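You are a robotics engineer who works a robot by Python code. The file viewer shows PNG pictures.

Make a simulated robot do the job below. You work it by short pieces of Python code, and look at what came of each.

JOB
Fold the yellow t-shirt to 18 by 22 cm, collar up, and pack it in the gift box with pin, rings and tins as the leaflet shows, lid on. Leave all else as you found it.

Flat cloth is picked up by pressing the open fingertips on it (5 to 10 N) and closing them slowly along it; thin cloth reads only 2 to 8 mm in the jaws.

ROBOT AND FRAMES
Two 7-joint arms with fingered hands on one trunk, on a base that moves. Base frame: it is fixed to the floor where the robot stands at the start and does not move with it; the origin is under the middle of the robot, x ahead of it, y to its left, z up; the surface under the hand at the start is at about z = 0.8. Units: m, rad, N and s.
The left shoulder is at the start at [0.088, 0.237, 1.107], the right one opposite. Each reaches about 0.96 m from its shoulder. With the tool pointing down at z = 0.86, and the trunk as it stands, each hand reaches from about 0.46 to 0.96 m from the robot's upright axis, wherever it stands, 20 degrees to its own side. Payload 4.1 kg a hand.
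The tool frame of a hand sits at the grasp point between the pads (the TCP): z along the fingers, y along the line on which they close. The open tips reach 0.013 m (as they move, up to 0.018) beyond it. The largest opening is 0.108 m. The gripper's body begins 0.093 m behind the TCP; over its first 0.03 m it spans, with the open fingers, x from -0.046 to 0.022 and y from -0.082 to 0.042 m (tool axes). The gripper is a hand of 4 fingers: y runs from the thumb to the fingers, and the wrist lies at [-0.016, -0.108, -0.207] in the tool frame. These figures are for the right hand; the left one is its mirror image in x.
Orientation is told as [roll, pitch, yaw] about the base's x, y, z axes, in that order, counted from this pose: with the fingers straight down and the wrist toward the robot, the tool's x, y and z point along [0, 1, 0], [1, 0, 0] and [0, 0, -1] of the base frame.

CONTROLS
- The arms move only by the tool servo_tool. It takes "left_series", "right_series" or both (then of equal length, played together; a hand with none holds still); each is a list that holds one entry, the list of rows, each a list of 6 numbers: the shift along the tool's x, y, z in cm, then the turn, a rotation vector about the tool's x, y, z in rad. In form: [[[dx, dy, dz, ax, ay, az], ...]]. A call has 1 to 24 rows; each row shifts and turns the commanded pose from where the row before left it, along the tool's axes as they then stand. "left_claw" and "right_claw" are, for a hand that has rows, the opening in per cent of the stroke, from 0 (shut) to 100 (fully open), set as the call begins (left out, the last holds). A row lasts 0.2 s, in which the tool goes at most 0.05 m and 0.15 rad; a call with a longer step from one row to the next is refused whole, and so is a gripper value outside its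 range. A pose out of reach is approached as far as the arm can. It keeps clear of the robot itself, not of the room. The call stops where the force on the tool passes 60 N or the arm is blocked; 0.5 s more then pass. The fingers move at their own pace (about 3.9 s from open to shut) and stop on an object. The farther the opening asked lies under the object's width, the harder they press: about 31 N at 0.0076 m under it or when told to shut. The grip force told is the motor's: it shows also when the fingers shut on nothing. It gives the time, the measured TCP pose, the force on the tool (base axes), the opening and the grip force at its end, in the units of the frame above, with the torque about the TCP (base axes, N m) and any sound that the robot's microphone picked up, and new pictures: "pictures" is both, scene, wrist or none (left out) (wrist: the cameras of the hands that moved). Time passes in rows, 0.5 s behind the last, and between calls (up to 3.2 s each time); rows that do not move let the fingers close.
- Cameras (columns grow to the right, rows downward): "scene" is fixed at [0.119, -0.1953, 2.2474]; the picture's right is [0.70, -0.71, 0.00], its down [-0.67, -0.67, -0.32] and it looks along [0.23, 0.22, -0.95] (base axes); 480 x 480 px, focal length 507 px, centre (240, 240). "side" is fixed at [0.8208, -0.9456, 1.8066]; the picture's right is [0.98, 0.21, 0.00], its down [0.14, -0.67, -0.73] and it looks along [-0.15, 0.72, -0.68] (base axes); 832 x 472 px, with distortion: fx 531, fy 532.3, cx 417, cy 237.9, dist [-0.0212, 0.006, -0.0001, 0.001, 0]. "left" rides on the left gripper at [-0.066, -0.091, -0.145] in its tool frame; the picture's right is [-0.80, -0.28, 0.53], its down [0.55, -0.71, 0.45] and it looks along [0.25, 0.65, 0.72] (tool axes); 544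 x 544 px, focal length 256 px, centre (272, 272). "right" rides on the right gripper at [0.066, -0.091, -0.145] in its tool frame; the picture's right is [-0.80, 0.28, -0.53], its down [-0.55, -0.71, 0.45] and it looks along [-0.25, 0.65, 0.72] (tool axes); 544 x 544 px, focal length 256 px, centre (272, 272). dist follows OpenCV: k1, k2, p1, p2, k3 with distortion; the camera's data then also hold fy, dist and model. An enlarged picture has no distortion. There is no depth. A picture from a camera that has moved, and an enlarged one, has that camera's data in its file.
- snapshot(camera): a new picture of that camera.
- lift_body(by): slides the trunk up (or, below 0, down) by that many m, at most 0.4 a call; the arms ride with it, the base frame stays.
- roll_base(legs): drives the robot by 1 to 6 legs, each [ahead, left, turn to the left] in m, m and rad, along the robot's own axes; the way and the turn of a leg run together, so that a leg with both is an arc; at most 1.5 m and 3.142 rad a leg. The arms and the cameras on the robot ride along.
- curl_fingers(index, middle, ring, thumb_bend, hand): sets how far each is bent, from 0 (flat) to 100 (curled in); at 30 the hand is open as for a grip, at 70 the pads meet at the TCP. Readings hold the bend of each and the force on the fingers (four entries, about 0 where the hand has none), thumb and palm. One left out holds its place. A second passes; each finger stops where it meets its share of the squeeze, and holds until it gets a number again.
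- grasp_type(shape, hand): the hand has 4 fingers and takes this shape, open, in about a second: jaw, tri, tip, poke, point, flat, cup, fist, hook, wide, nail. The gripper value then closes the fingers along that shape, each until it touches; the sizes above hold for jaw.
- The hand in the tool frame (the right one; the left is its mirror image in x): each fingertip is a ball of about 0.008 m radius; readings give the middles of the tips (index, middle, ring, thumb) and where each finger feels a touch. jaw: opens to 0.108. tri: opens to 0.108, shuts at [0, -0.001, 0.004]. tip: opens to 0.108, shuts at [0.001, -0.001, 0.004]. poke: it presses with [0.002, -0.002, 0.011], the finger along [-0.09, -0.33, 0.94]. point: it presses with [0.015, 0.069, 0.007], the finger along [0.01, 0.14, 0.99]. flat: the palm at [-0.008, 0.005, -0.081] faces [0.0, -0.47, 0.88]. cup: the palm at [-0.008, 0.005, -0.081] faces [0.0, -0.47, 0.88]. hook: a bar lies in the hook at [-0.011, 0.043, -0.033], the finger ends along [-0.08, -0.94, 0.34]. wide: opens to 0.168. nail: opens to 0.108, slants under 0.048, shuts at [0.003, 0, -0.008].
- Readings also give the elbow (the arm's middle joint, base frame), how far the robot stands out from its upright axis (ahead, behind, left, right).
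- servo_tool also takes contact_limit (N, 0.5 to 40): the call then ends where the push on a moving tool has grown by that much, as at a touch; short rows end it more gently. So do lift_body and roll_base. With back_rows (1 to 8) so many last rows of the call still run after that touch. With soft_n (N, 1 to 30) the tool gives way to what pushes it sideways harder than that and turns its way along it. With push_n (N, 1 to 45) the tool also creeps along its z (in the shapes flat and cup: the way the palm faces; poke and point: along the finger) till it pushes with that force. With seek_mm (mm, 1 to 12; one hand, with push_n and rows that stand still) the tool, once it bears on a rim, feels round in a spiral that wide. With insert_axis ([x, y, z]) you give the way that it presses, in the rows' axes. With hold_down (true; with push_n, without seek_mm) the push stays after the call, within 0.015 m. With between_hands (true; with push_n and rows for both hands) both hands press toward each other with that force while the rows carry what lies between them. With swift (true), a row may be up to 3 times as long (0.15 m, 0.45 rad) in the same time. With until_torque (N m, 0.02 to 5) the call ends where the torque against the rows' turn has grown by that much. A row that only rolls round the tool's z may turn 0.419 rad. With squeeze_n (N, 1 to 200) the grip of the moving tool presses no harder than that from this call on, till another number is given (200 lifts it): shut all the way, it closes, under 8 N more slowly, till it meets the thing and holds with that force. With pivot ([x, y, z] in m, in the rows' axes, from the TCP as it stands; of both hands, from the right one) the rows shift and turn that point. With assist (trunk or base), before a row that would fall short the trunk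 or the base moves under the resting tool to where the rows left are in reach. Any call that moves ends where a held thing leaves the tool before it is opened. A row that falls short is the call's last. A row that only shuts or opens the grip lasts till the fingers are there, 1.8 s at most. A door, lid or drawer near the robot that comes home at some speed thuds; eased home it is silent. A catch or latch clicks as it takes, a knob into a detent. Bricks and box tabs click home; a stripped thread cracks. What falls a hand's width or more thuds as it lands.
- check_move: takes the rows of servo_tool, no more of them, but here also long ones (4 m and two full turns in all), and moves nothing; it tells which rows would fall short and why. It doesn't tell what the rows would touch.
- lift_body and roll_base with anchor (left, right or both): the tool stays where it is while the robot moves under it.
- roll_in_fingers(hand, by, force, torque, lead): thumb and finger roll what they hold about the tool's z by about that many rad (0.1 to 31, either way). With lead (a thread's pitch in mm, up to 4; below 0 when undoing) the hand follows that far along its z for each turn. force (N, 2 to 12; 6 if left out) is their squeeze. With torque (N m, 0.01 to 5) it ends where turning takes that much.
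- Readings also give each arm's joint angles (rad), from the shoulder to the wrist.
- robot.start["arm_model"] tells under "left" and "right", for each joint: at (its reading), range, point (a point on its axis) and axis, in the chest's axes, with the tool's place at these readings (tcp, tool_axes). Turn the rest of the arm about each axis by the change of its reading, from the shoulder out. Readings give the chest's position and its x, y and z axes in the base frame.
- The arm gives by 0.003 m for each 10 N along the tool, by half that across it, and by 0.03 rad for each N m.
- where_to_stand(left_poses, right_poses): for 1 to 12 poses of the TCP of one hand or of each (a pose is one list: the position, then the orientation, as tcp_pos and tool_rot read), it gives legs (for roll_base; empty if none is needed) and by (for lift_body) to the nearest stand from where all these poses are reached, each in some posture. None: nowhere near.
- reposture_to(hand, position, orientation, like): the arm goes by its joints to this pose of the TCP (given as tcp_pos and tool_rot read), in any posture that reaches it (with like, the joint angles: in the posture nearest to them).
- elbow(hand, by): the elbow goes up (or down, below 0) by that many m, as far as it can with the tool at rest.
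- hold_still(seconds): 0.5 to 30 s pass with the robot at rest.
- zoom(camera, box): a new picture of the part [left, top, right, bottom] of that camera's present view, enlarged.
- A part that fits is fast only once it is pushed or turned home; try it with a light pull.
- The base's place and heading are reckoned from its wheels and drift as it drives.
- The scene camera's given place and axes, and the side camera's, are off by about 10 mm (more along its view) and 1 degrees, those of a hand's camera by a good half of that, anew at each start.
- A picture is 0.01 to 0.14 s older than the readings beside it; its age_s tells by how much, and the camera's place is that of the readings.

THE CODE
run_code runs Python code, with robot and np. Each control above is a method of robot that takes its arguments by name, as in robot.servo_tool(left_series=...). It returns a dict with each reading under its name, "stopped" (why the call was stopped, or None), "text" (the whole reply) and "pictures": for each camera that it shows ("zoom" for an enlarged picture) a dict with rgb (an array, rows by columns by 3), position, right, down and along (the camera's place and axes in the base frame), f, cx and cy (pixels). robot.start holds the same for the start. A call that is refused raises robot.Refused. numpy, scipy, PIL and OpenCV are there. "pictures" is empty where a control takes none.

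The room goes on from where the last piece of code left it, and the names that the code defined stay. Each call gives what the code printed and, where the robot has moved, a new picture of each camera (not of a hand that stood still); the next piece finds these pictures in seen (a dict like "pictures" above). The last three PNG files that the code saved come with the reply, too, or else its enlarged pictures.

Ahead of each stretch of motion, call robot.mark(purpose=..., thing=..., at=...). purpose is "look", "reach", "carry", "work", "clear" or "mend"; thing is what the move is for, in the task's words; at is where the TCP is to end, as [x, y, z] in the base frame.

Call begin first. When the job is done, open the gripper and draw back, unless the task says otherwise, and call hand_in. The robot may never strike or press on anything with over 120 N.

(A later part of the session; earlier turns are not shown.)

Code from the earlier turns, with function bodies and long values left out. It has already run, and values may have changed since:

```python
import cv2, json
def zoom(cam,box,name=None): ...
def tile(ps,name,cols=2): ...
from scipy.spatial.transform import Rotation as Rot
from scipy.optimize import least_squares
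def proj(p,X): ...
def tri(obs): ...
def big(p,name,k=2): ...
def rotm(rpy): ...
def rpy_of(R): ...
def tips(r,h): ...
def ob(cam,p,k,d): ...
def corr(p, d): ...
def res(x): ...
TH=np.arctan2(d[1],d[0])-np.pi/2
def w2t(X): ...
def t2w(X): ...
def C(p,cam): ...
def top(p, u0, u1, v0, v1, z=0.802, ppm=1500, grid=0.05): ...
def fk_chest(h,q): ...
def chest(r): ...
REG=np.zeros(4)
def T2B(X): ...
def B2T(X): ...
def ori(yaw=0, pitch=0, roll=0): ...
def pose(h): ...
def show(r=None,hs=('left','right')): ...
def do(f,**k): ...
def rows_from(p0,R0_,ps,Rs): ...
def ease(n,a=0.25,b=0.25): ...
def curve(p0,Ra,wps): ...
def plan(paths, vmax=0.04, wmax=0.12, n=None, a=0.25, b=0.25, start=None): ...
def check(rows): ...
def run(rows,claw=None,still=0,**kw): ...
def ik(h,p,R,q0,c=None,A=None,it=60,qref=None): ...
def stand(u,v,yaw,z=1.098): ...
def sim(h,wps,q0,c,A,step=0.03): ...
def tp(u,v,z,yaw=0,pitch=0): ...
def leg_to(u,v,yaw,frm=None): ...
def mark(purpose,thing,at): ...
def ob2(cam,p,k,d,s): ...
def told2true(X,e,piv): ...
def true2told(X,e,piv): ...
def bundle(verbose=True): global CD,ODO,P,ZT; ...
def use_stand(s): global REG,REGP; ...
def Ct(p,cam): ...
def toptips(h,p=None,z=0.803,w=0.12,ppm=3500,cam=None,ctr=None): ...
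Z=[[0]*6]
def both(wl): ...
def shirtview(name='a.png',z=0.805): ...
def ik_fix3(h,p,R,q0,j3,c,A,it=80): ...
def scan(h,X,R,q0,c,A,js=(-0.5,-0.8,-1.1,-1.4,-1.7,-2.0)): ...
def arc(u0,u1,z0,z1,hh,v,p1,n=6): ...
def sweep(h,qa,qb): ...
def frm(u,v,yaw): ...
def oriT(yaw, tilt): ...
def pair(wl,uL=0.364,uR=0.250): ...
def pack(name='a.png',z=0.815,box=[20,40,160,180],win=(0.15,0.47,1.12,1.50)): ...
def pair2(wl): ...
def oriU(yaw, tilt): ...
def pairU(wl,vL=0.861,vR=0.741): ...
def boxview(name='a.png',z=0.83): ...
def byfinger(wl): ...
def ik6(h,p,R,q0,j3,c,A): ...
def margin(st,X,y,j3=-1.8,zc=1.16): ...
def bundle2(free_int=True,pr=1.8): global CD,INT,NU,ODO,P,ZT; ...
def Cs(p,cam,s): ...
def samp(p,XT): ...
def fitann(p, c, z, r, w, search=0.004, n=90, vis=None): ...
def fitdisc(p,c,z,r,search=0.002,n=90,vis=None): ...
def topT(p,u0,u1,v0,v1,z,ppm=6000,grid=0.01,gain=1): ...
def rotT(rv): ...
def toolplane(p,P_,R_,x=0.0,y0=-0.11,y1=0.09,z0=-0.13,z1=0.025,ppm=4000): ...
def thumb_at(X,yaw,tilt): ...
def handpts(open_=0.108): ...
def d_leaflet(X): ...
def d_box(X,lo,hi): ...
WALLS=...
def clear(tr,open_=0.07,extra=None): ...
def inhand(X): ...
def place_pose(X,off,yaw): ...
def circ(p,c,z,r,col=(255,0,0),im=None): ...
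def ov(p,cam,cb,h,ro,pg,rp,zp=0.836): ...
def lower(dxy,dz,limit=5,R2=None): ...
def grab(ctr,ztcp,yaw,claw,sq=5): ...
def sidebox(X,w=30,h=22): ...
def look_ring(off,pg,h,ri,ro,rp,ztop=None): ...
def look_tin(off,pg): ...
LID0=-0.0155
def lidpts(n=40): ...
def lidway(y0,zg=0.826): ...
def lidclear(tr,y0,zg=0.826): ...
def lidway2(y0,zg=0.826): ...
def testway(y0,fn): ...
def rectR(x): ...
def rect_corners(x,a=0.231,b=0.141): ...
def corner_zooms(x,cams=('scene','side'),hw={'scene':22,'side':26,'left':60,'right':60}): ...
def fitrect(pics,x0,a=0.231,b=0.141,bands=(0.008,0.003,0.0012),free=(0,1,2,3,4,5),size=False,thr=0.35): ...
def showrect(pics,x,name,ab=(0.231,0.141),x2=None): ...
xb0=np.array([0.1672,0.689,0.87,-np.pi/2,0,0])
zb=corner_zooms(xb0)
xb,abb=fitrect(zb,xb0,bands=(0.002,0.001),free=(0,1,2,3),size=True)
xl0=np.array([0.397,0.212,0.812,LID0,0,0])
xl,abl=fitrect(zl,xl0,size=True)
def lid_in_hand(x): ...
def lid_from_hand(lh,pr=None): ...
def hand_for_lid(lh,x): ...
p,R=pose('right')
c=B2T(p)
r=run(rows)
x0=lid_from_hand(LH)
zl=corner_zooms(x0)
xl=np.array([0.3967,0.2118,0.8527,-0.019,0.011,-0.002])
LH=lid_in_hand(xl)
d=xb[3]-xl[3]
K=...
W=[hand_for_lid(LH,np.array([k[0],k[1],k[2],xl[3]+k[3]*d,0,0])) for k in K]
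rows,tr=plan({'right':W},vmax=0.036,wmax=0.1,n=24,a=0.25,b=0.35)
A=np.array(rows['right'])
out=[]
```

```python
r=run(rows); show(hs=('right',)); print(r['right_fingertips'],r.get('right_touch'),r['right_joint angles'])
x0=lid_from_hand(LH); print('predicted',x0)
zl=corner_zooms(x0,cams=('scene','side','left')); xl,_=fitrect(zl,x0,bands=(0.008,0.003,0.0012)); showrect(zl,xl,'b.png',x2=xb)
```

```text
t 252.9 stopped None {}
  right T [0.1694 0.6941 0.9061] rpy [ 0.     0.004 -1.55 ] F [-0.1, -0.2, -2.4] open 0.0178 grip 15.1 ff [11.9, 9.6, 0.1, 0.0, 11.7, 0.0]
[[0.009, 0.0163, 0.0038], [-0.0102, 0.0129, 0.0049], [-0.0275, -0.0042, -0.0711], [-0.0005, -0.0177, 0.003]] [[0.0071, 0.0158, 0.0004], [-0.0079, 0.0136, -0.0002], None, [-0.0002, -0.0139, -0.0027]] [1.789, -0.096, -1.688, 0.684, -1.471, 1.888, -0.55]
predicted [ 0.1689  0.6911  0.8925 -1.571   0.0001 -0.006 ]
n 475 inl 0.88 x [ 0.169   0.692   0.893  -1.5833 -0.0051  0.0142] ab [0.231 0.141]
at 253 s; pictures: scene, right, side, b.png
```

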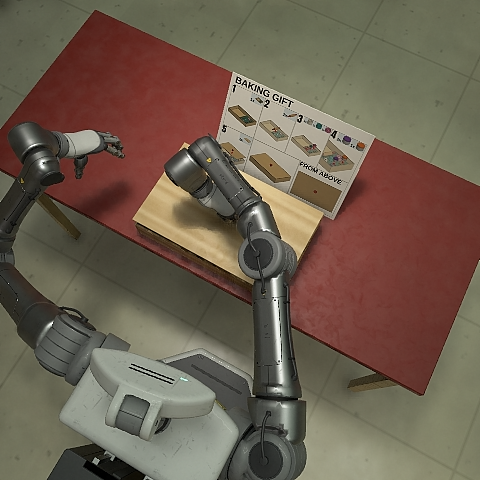

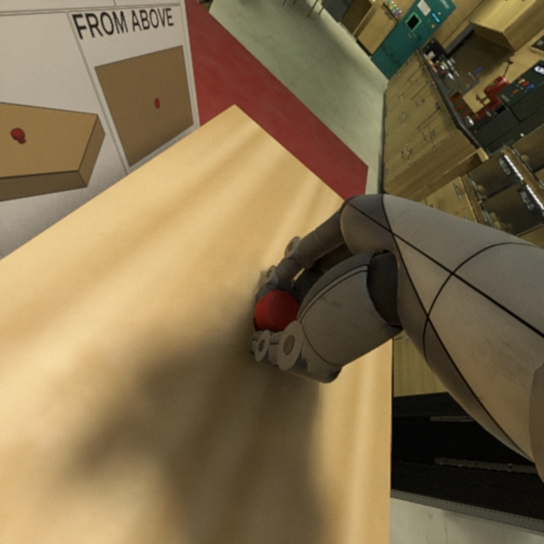

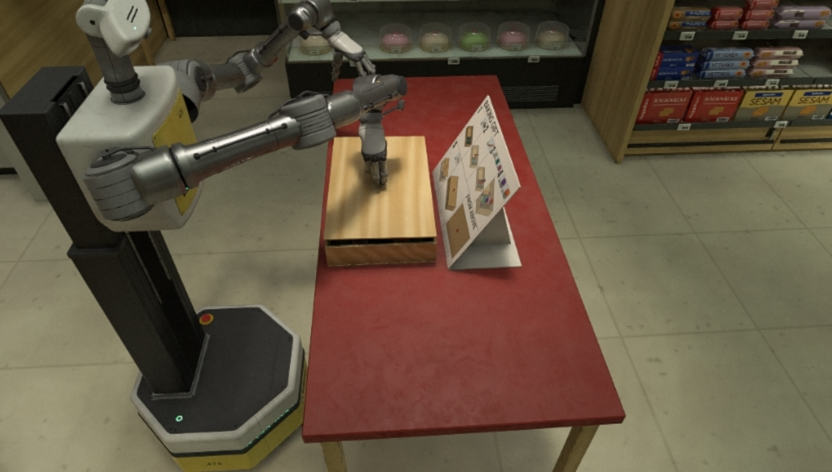

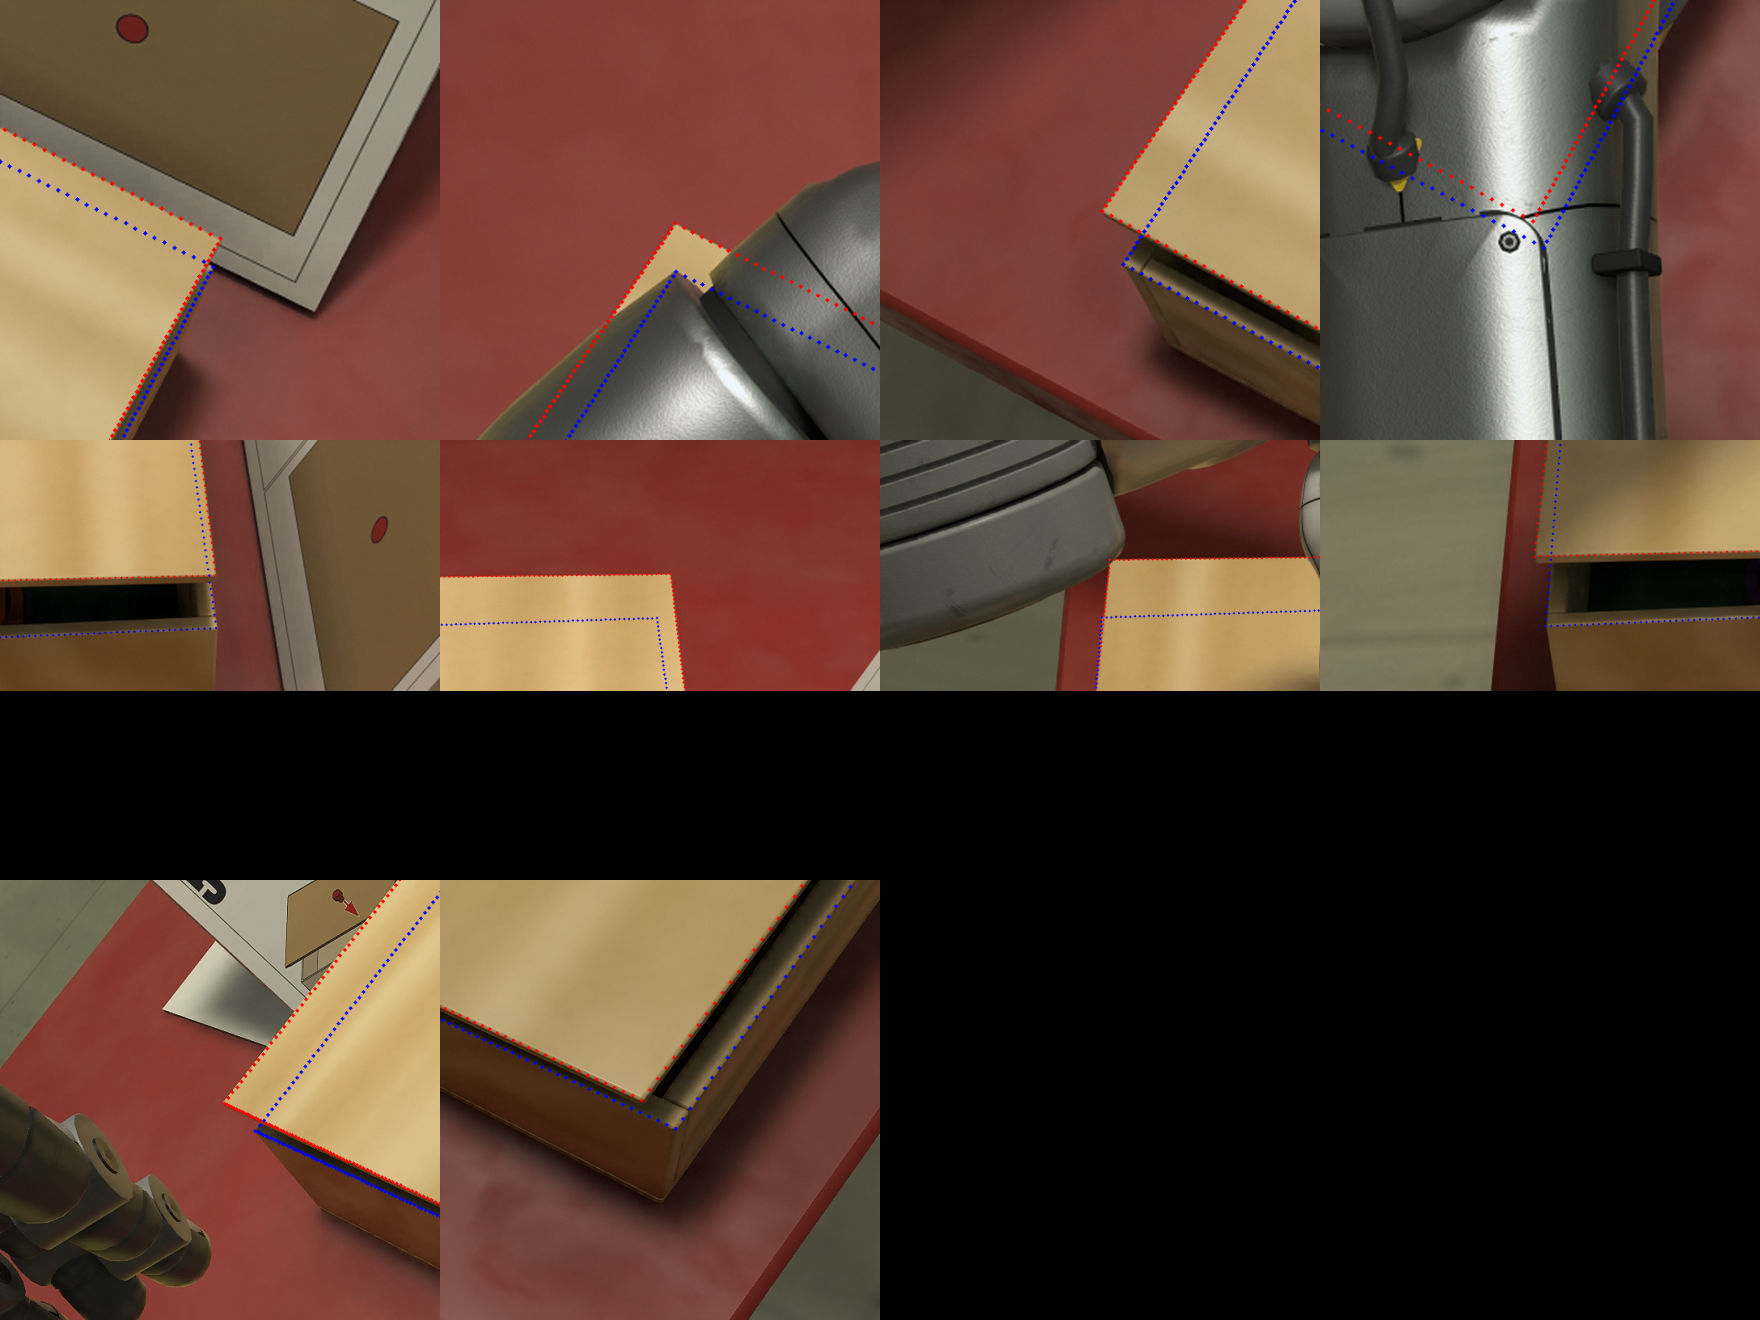

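```python
LH=lid_in_hand(xl)
tg=np.array([xb[0],xb[1],0.8848,xb[3],0,0])
rows,tr=plan({'right':[hand_for_lid(LH,tg)]},n=4,a=0.4,b=0.5)
r=run(rows); show(hs=('right',)); print(r['right_fingertips'],r.get('right_touch'))
x0=lid_from_hand(LH); print('predicted',x0)
zl=corner_zooms(x0); xl,_=fitrect(zl,x0,bands=(0.004,0.002,0.001)); showrect(zl,xl,'b.png',x2=xb)
print('corner errors mm',((rect_corners(xl)-rect_corners(xb))*1000).round(1))
```

```text
t 254.2 stopped None {}
  right T [0.1668 0.6906 0.8979] rpy [ 0.007  0.007 -1.541] F [-0.4, 2.3, -2.3] open 0.0178 grip 14.7 ff [11.9, 9.9, 0.0, 0.0, 11.7, 0.0]
[[0.009, 0.0163, 0.0038], [-0.0102, 0.0129, 0.0049], [-0.0275, -0.0042, -0.0711], [-0.0005, -0.0177, 0.003]] [[0.007, 0.0164, -0.0002], [-0.0082, 0.0133, 0.0006], None, [-0.0005, -0.0135, -0.0034]]
predicted [ 0.1665  0.6886  0.8847 -1.5743 -0.002   0.0072]
n 358 inl 0.84 x [ 0.1667  0.6885  0.8834 -1.574   0.0043  0.0077] ab [0.231 0.141]
corner errors mm [[-1.  -1.  11.4]
 [ 0.9 -1.  13.3]
 [ 0.9  0.1 15.5]
 [-0.9  0.1 13.5]]
at 254 s; pictures: scene, right, side, b.png
```

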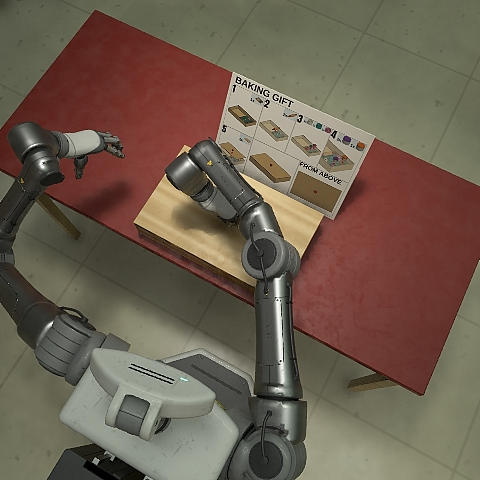

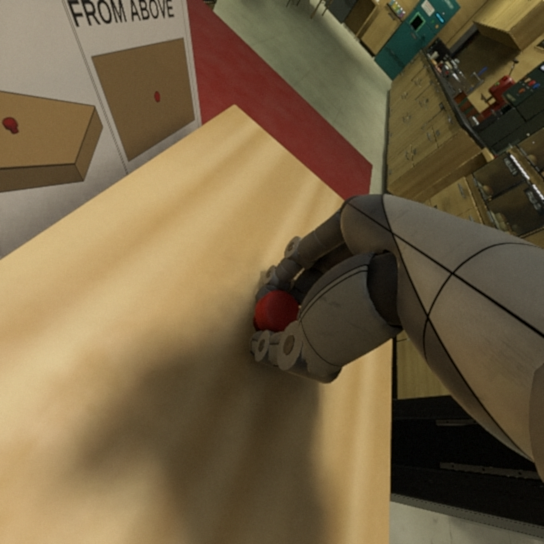

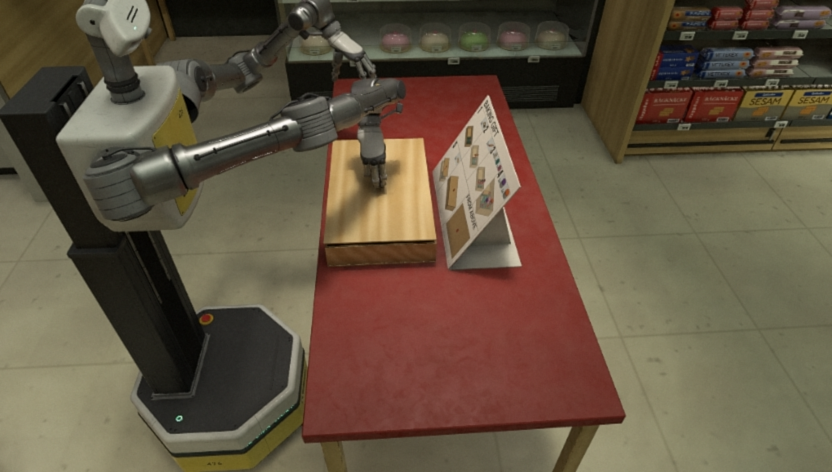

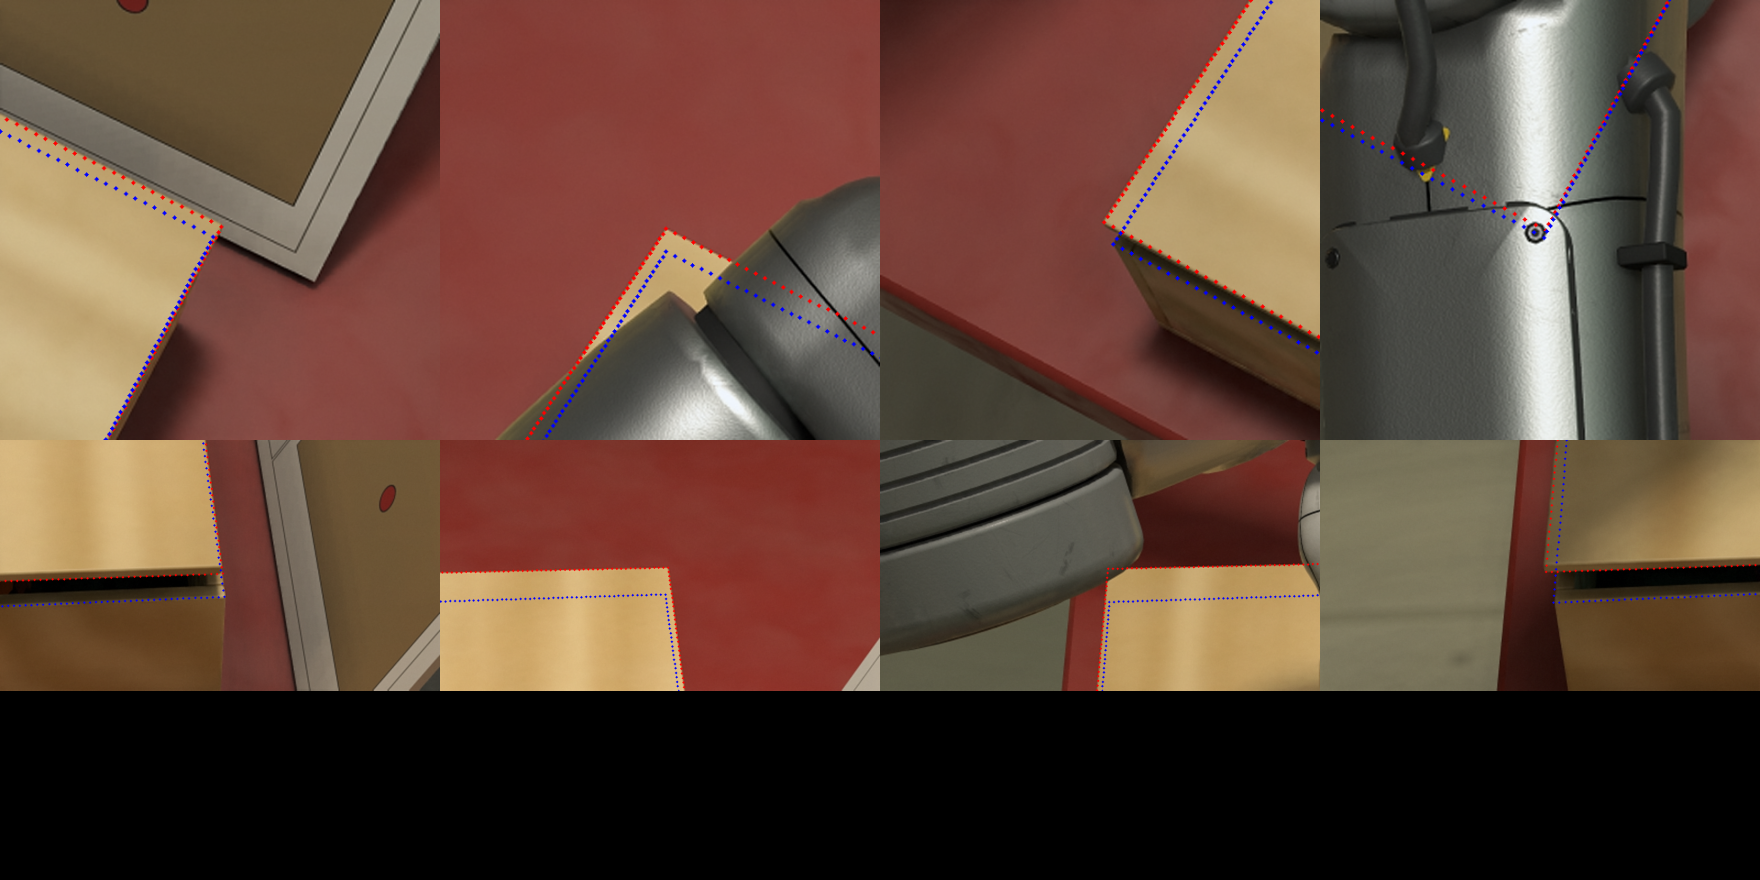

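```python
xl=np.array([0.1667,0.6886,0.8846,-1.574,-0.001,0.0075]); LH=lid_in_hand(xl)
W=[hand_for_lid(LH,np.array([xb[0],xb[1],z,xb[3],0,0])) for z in(0.8828,0.8715)]
rows,tr=plan({'right':W},n=8,a=0.3,b=0.3)
r=run(rows,contact_limit=12); show(hs=('right',)); print(r['right_fingertips'],r.get('right_touch')); print([l for l in r['text'].split('\n') if 'sound' in l or 'heard' in l])
x0=lid_from_hand(LH); print('predicted',x0)
zl=corner_zooms(x0); xl,_=fitrect(zl,x0,bands=(0.003,0.0015,0.001)); showrect(zl,xl,'b.png',x2=xb)
print('corner errors mm',((rect_corners(xl)-rect_corners(xb))*1000).round(1))
e1=zoom('side',[320,232,380,270]); e2=zoom('side',[385,230,445,268]); tile([e1,e2],'a.png',2)
```

```text
t 256.7 stopped None {}
  right T [0.1667 0.6908 0.8867] rpy [ 0.016  0.009 -1.536] F [0.4, 1.0, 2.1] open 0.0178 grip 15.1 ff [12.5, 7.0, 0.0, 0.1, 12.1, 0.0]
[[0.009, 0.0152, 0.0044], [-0.0102, 0.0129, 0.0049], [-0.0275, -0.0042, -0.0711], [-0.0009, -0.0178, 0.0027]] [[0.0071, 0.0164, 0.0027], [-0.0075, 0.0092, 0.0027], None, [-0.0007, -0.0157, -0.0028]]
[]
predicted [ 0.1668  0.6888  0.8734 -1.5691  0.0013 -0.0014]
n 367 inl 0.91 x [ 0.1664  0.6892  0.8738 -1.5739  0.001   0.0019] ab [0.231 0.141]
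corner errors mm [[-1.2 -0.3  3.4]
 [ 0.6 -0.3  3.9]
 [ 0.6  0.8  4.4]
 [-1.2  0.8  3.9]]
at 257 s; pictures: scene, right, side, b.png, a.png
```

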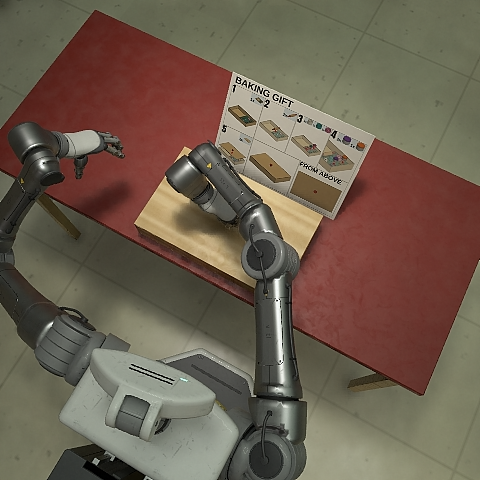

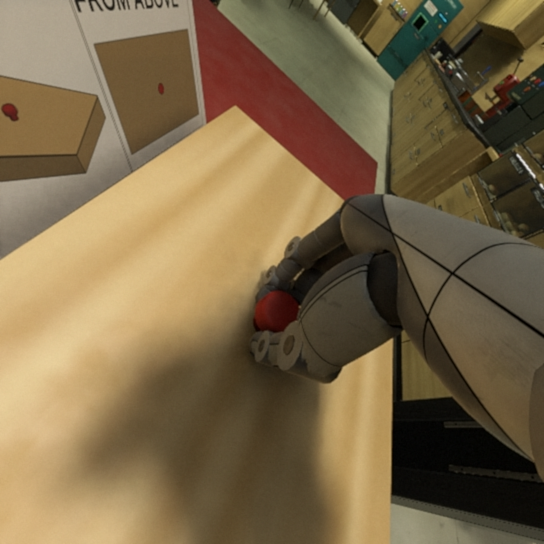

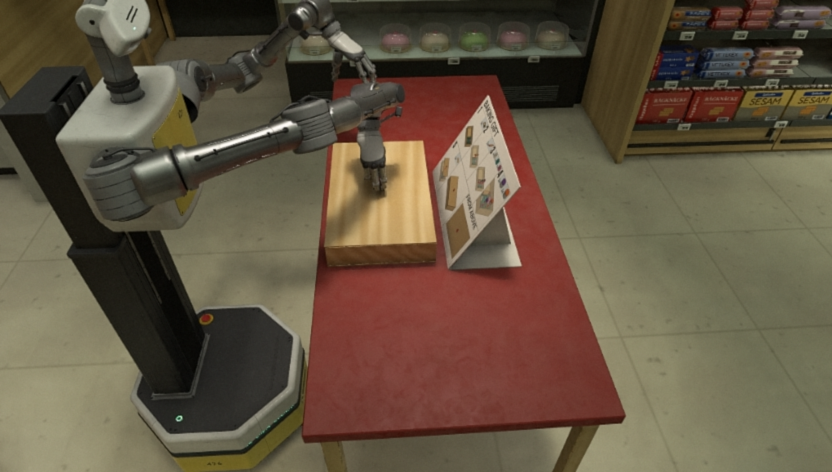

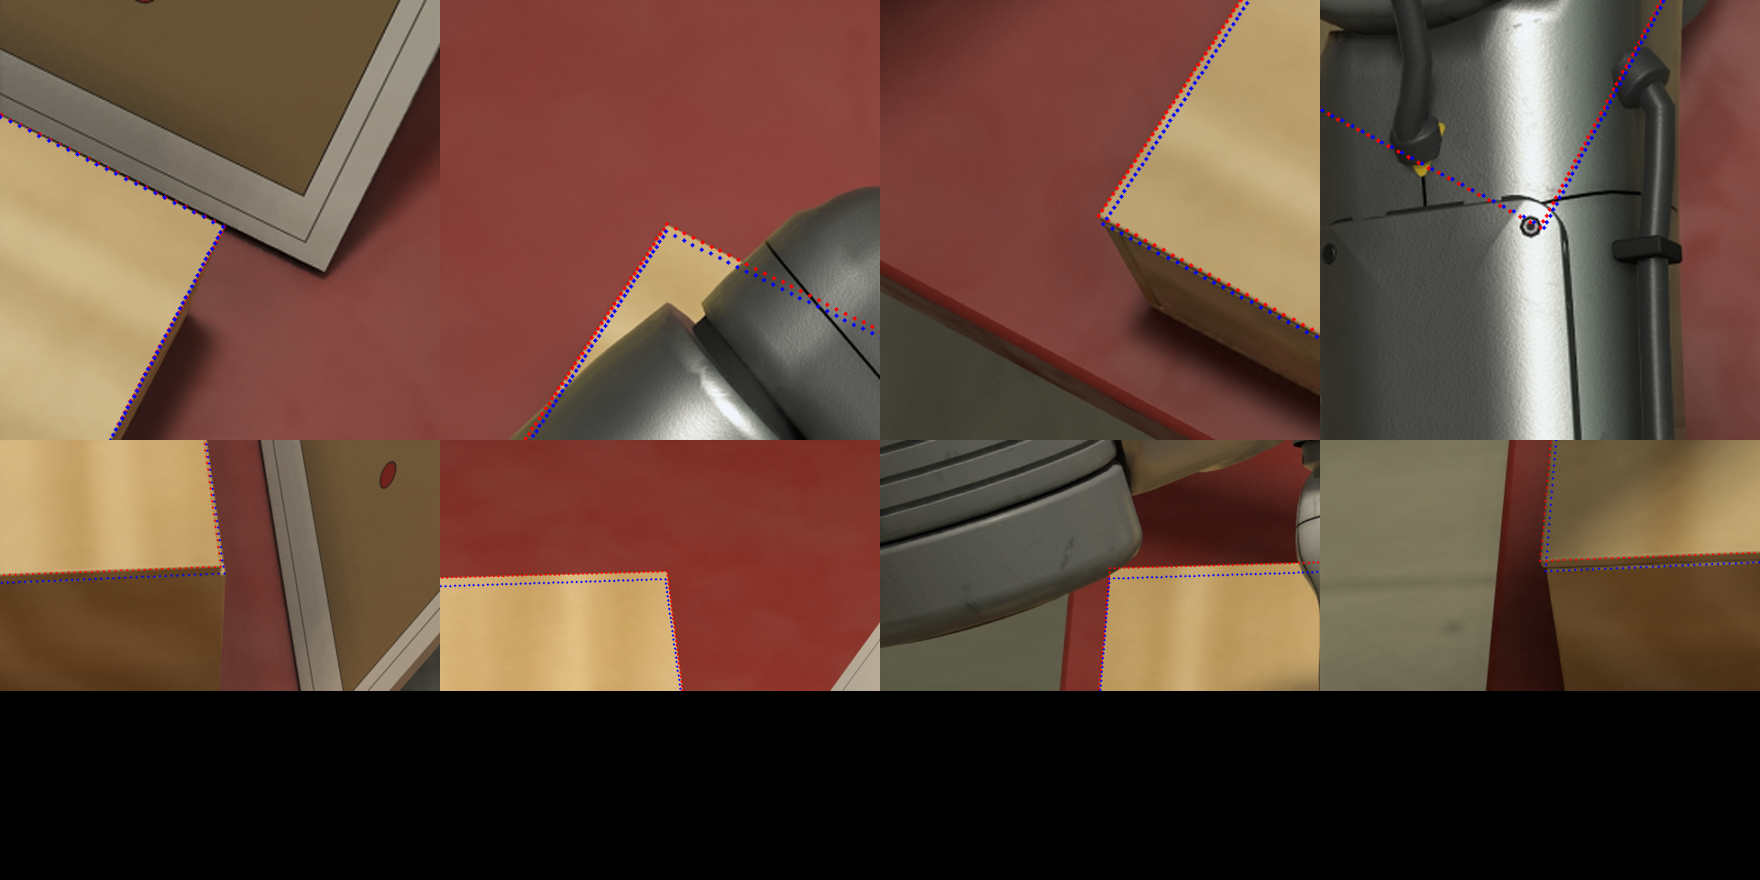

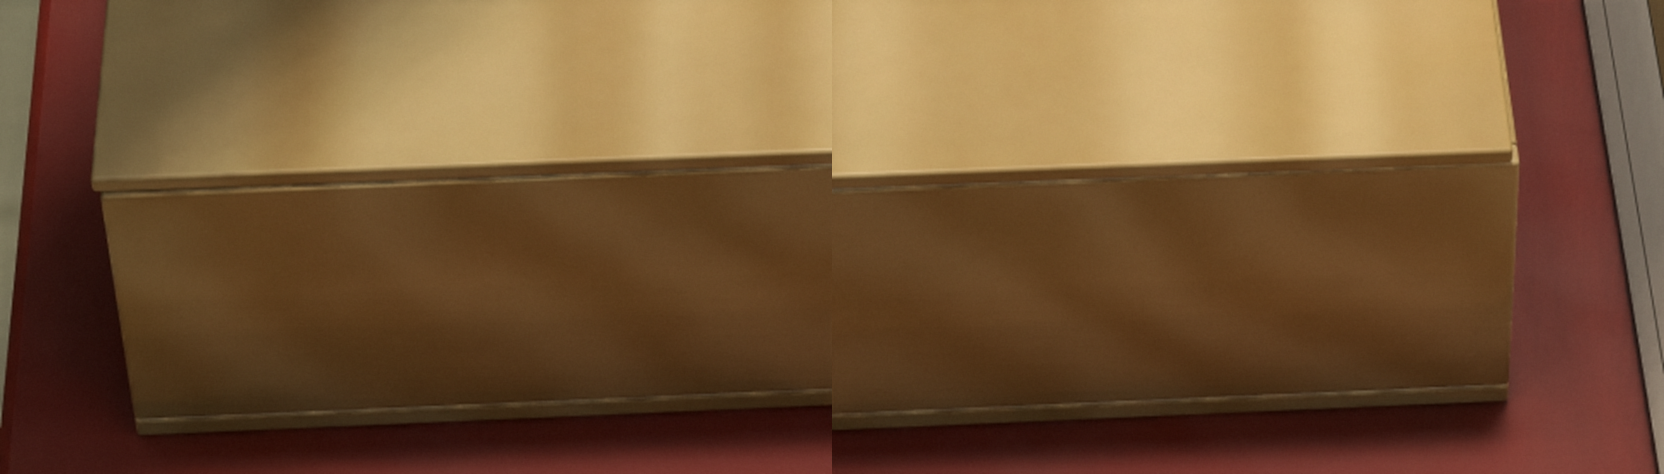

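```python
p,R=pose('right')
mark('work','lid',p+[0,0,-0.003])
r=run({'right':Z*6},push_n=20); show(hs=('right',)); print(r['right_fingertips'],r['right_mean force']); print([l for l in r['text'].split('\n') if not l.startswith(('left','right','chest','stands','robot','trunk'))])
zl=corner_zooms(xl); xl2,_=fitrect(zl,xl,bands=(0.002,0.001)); 
print('corner errors mm',((rect_corners(xl2)-rect_corners(xb))*1000).round(1))
e1=zoom('side',[320,232,380,270]); e2=zoom('side',[385,230,445,268]); tile([e1,e2],'a.png',2)
```

```text
t 258.4 stopped None {}
  right T [0.1663 0.6904 0.8862] rpy [ 0.019  0.004 -1.541] F [-1.0, -2.2, 15.5] open 0.0189 grip 15.0 ff [21.6, 8.4, 0.0, 0.0, 16.3, 0.0]
[[0.01, 0.0151, 0.0043], [-0.0093, 0.0114, 0.0027], [-0.0275, -0.0042, -0.0711], [0.0003, -0.0182, 0.0022]] [-0.25, -1.33, 13.34]
['time_s: 258.4']
n 365 inl 0.91 x [ 0.1664  0.6891  0.8738 -1.574   0.001   0.0014] ab [0.231 0.141]
corner errors mm [[-1.3 -0.4  3.4]
 [ 0.6 -0.5  3.9]
 [ 0.6  0.7  4.3]
 [-1.3  0.7  3.8]]
at 258 s; pictures: scene, side, a.png
```

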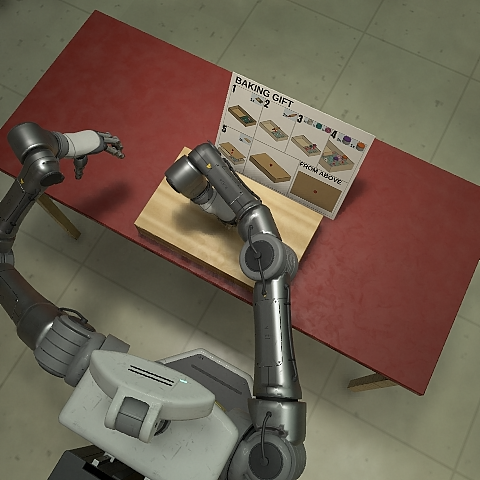

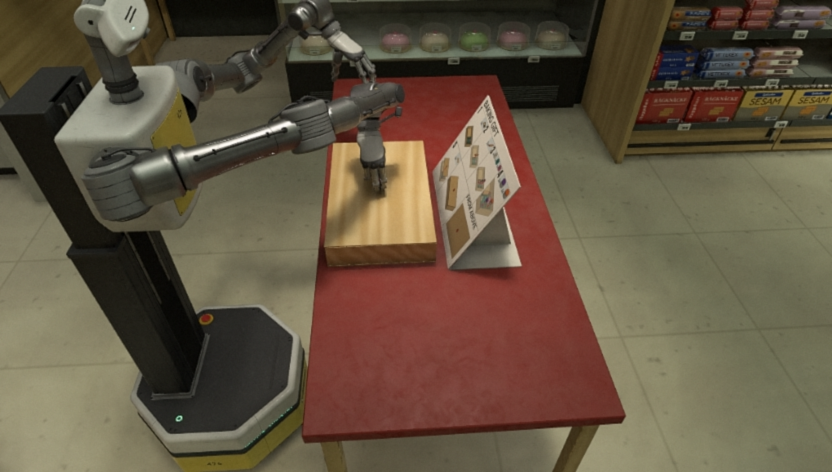

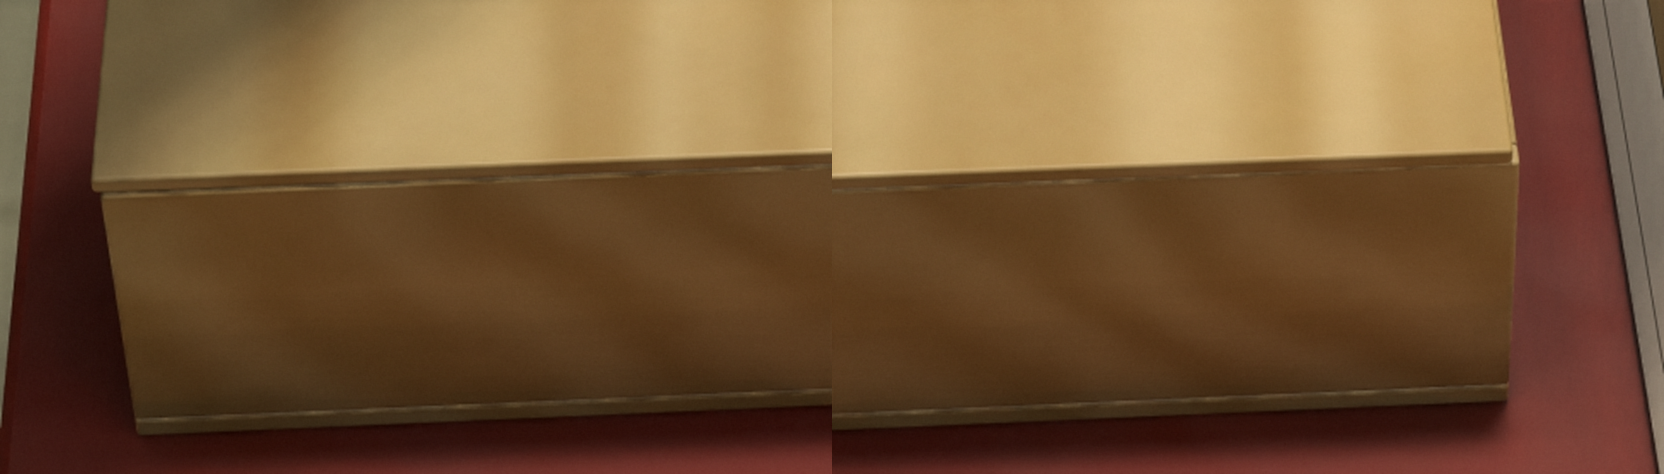

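```python
end=T2B([0.10,0.30,1.0])
mark('clear','lid',end)
r=run({'right':[[0,0,-0.25,0,0,0],[0,0,-0.1,0,0,0]]+Z*3},claw=52); show(hs=('right',)); print(r['right_fingertips'])
if r['right_opening']>0.044:
    p,R=pose('right'); c=B2T(p)
    W=[(T2B(c+[0,0,0.035]),R),(T2B([0.155,0.62,0.965]),ori(-1.35)),(T2B([0.12,0.42,0.995]),ori(-0.7)),(end,ori(-0.3))]
    rows,tr=plan({'right':W},vmax=0.04,b=0.35); check(rows); clear(tr['right'],0.108)
    r=run(rows,claw=100); show()
zl=corner_zooms(xl,cams=('scene','side')); xl2,_=fitrect(zl,xl,bands=(0.002,0.001)); showrect(zl,xl2,'b.png',x2=xb)
print('corner errors mm',((rect_corners(xl2)-rect_corners(xb))*1000).round(1))
e1=zoom('side',[290,85,560,290]); e2=zoom('left',[0,100,420,520]); e3=zoom('scene',[120,60,400,340]); e4=robot.snapshot(camera='right')['pictures']['right']; tile([e1,e2,e3,e4],'a.png',2)
```

```text
t 259.9 stopped None {}
  right T [0.1665 0.6922 0.8857] rpy [ 0.018  0.002 -1.536] F [-1.5, 4.0, 9.8] open 0.073 grip 0.2 ff [4.5, 3.2, 0.0, 0.0, 0.9, 0.1]
[[0.0087, 0.0429, 0.0043], [-0.0092, 0.0438, 0.0018], [-0.027, -0.008, -0.0605], [-0.0052, -0.046, 0.002]]
['every row is in reach', 'right fingertips at the last pose, as now bent (base frame): [[0.535, -0.226, 0.99], [0.535, -0.244, 0.991], [0.482, -0.259, 1.054], [0.445, -0.234, 0.992]]']
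leaflet [0.173 0.183 0.191 0.203 0.208 0.212 0.216 0.22  0.224 0.232 0.243 0.253
 0.262 0.269 0.273]
walls   [0.107 0.118 0.127 0.131 0.111 0.101 0.101 0.108 0.113 0.116 0.129 0.146
 0.162 0.174 0.182]
t 263.8 stopped None {}
  left T [0.0904 1.0325 1.0197] rpy [-0.002  0.002 -0.44 ] F [0.9, 2.0, 1.2] open 0.1053 grip 0.1 ff [0.0, 0.0, 0.1, 0.0, 0.0, 0.0]
  right T [0.0999 0.2975 0.9941] rpy [ 0.002  0.    -0.304] F [0.2, 1.0, 0.9] open 0.1078 grip 0.1 ff [0.0, 0.1, 0.0, 0.1, 0.1, 0.0]
n 378 inl 0.95 x [ 0.1663  0.6891  0.8738 -1.5745  0.001   0.0008] ab [0.231 0.141]
corner errors mm [[-1.5 -0.5  3.5]
 [ 0.6 -0.5  3.9]
 [ 0.6  0.8  4.2]
 [-1.5  0.8  3.7]]
at 264 s; pictures: scene, right, side, b.png, a.png
```

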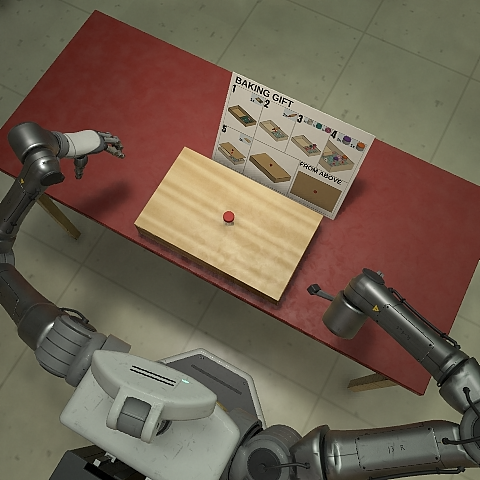

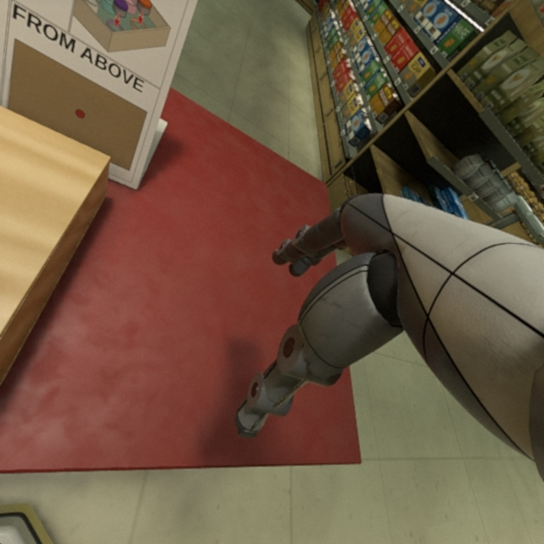

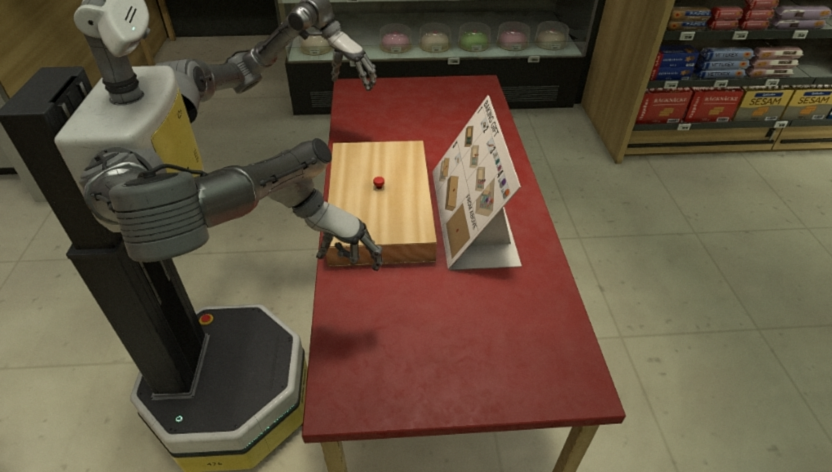

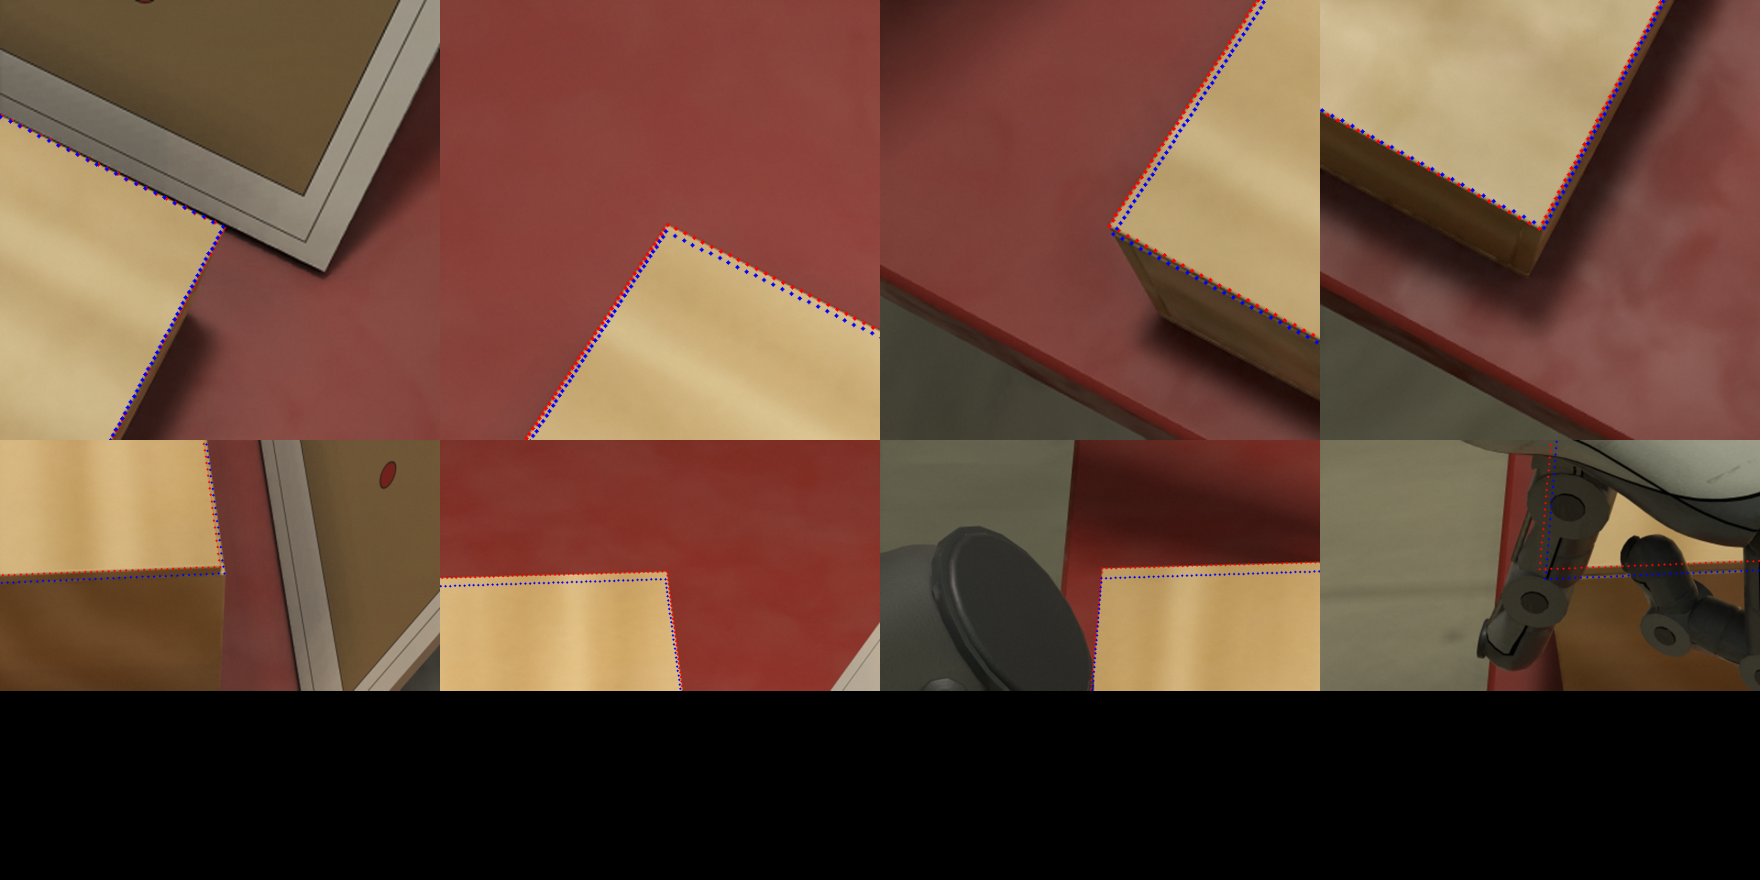

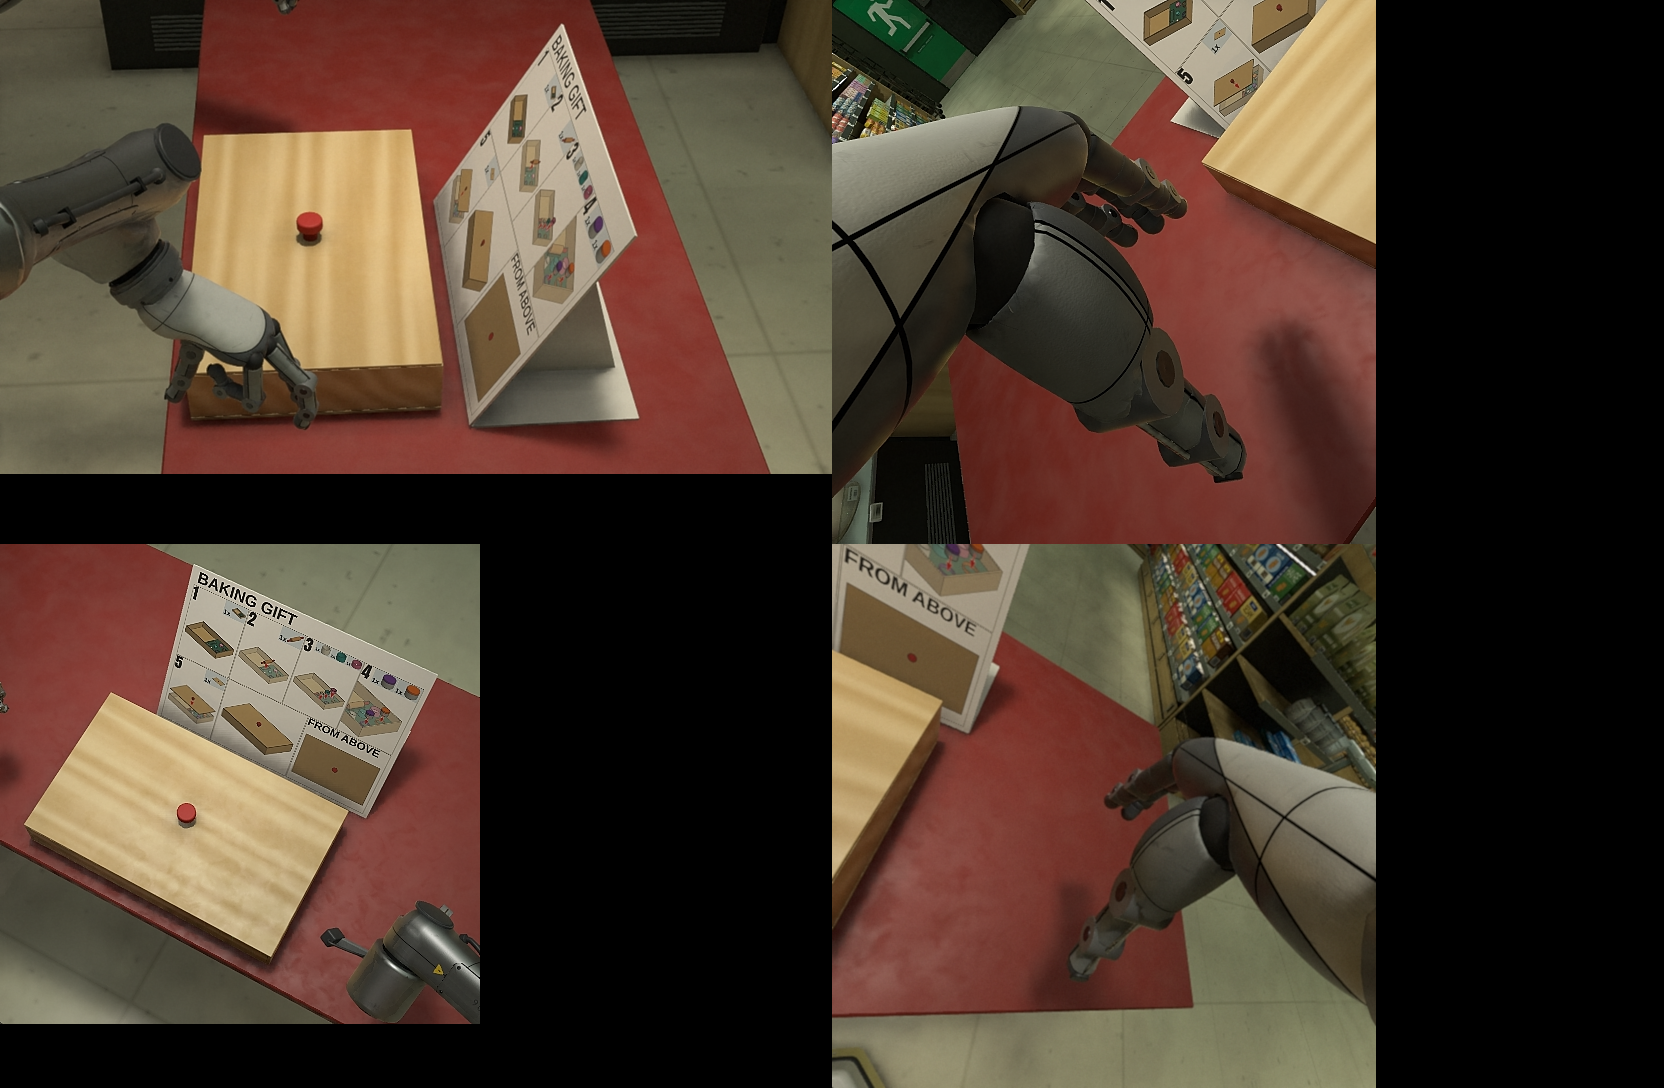

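Request:
hand_in()

```text
Handed in.
```

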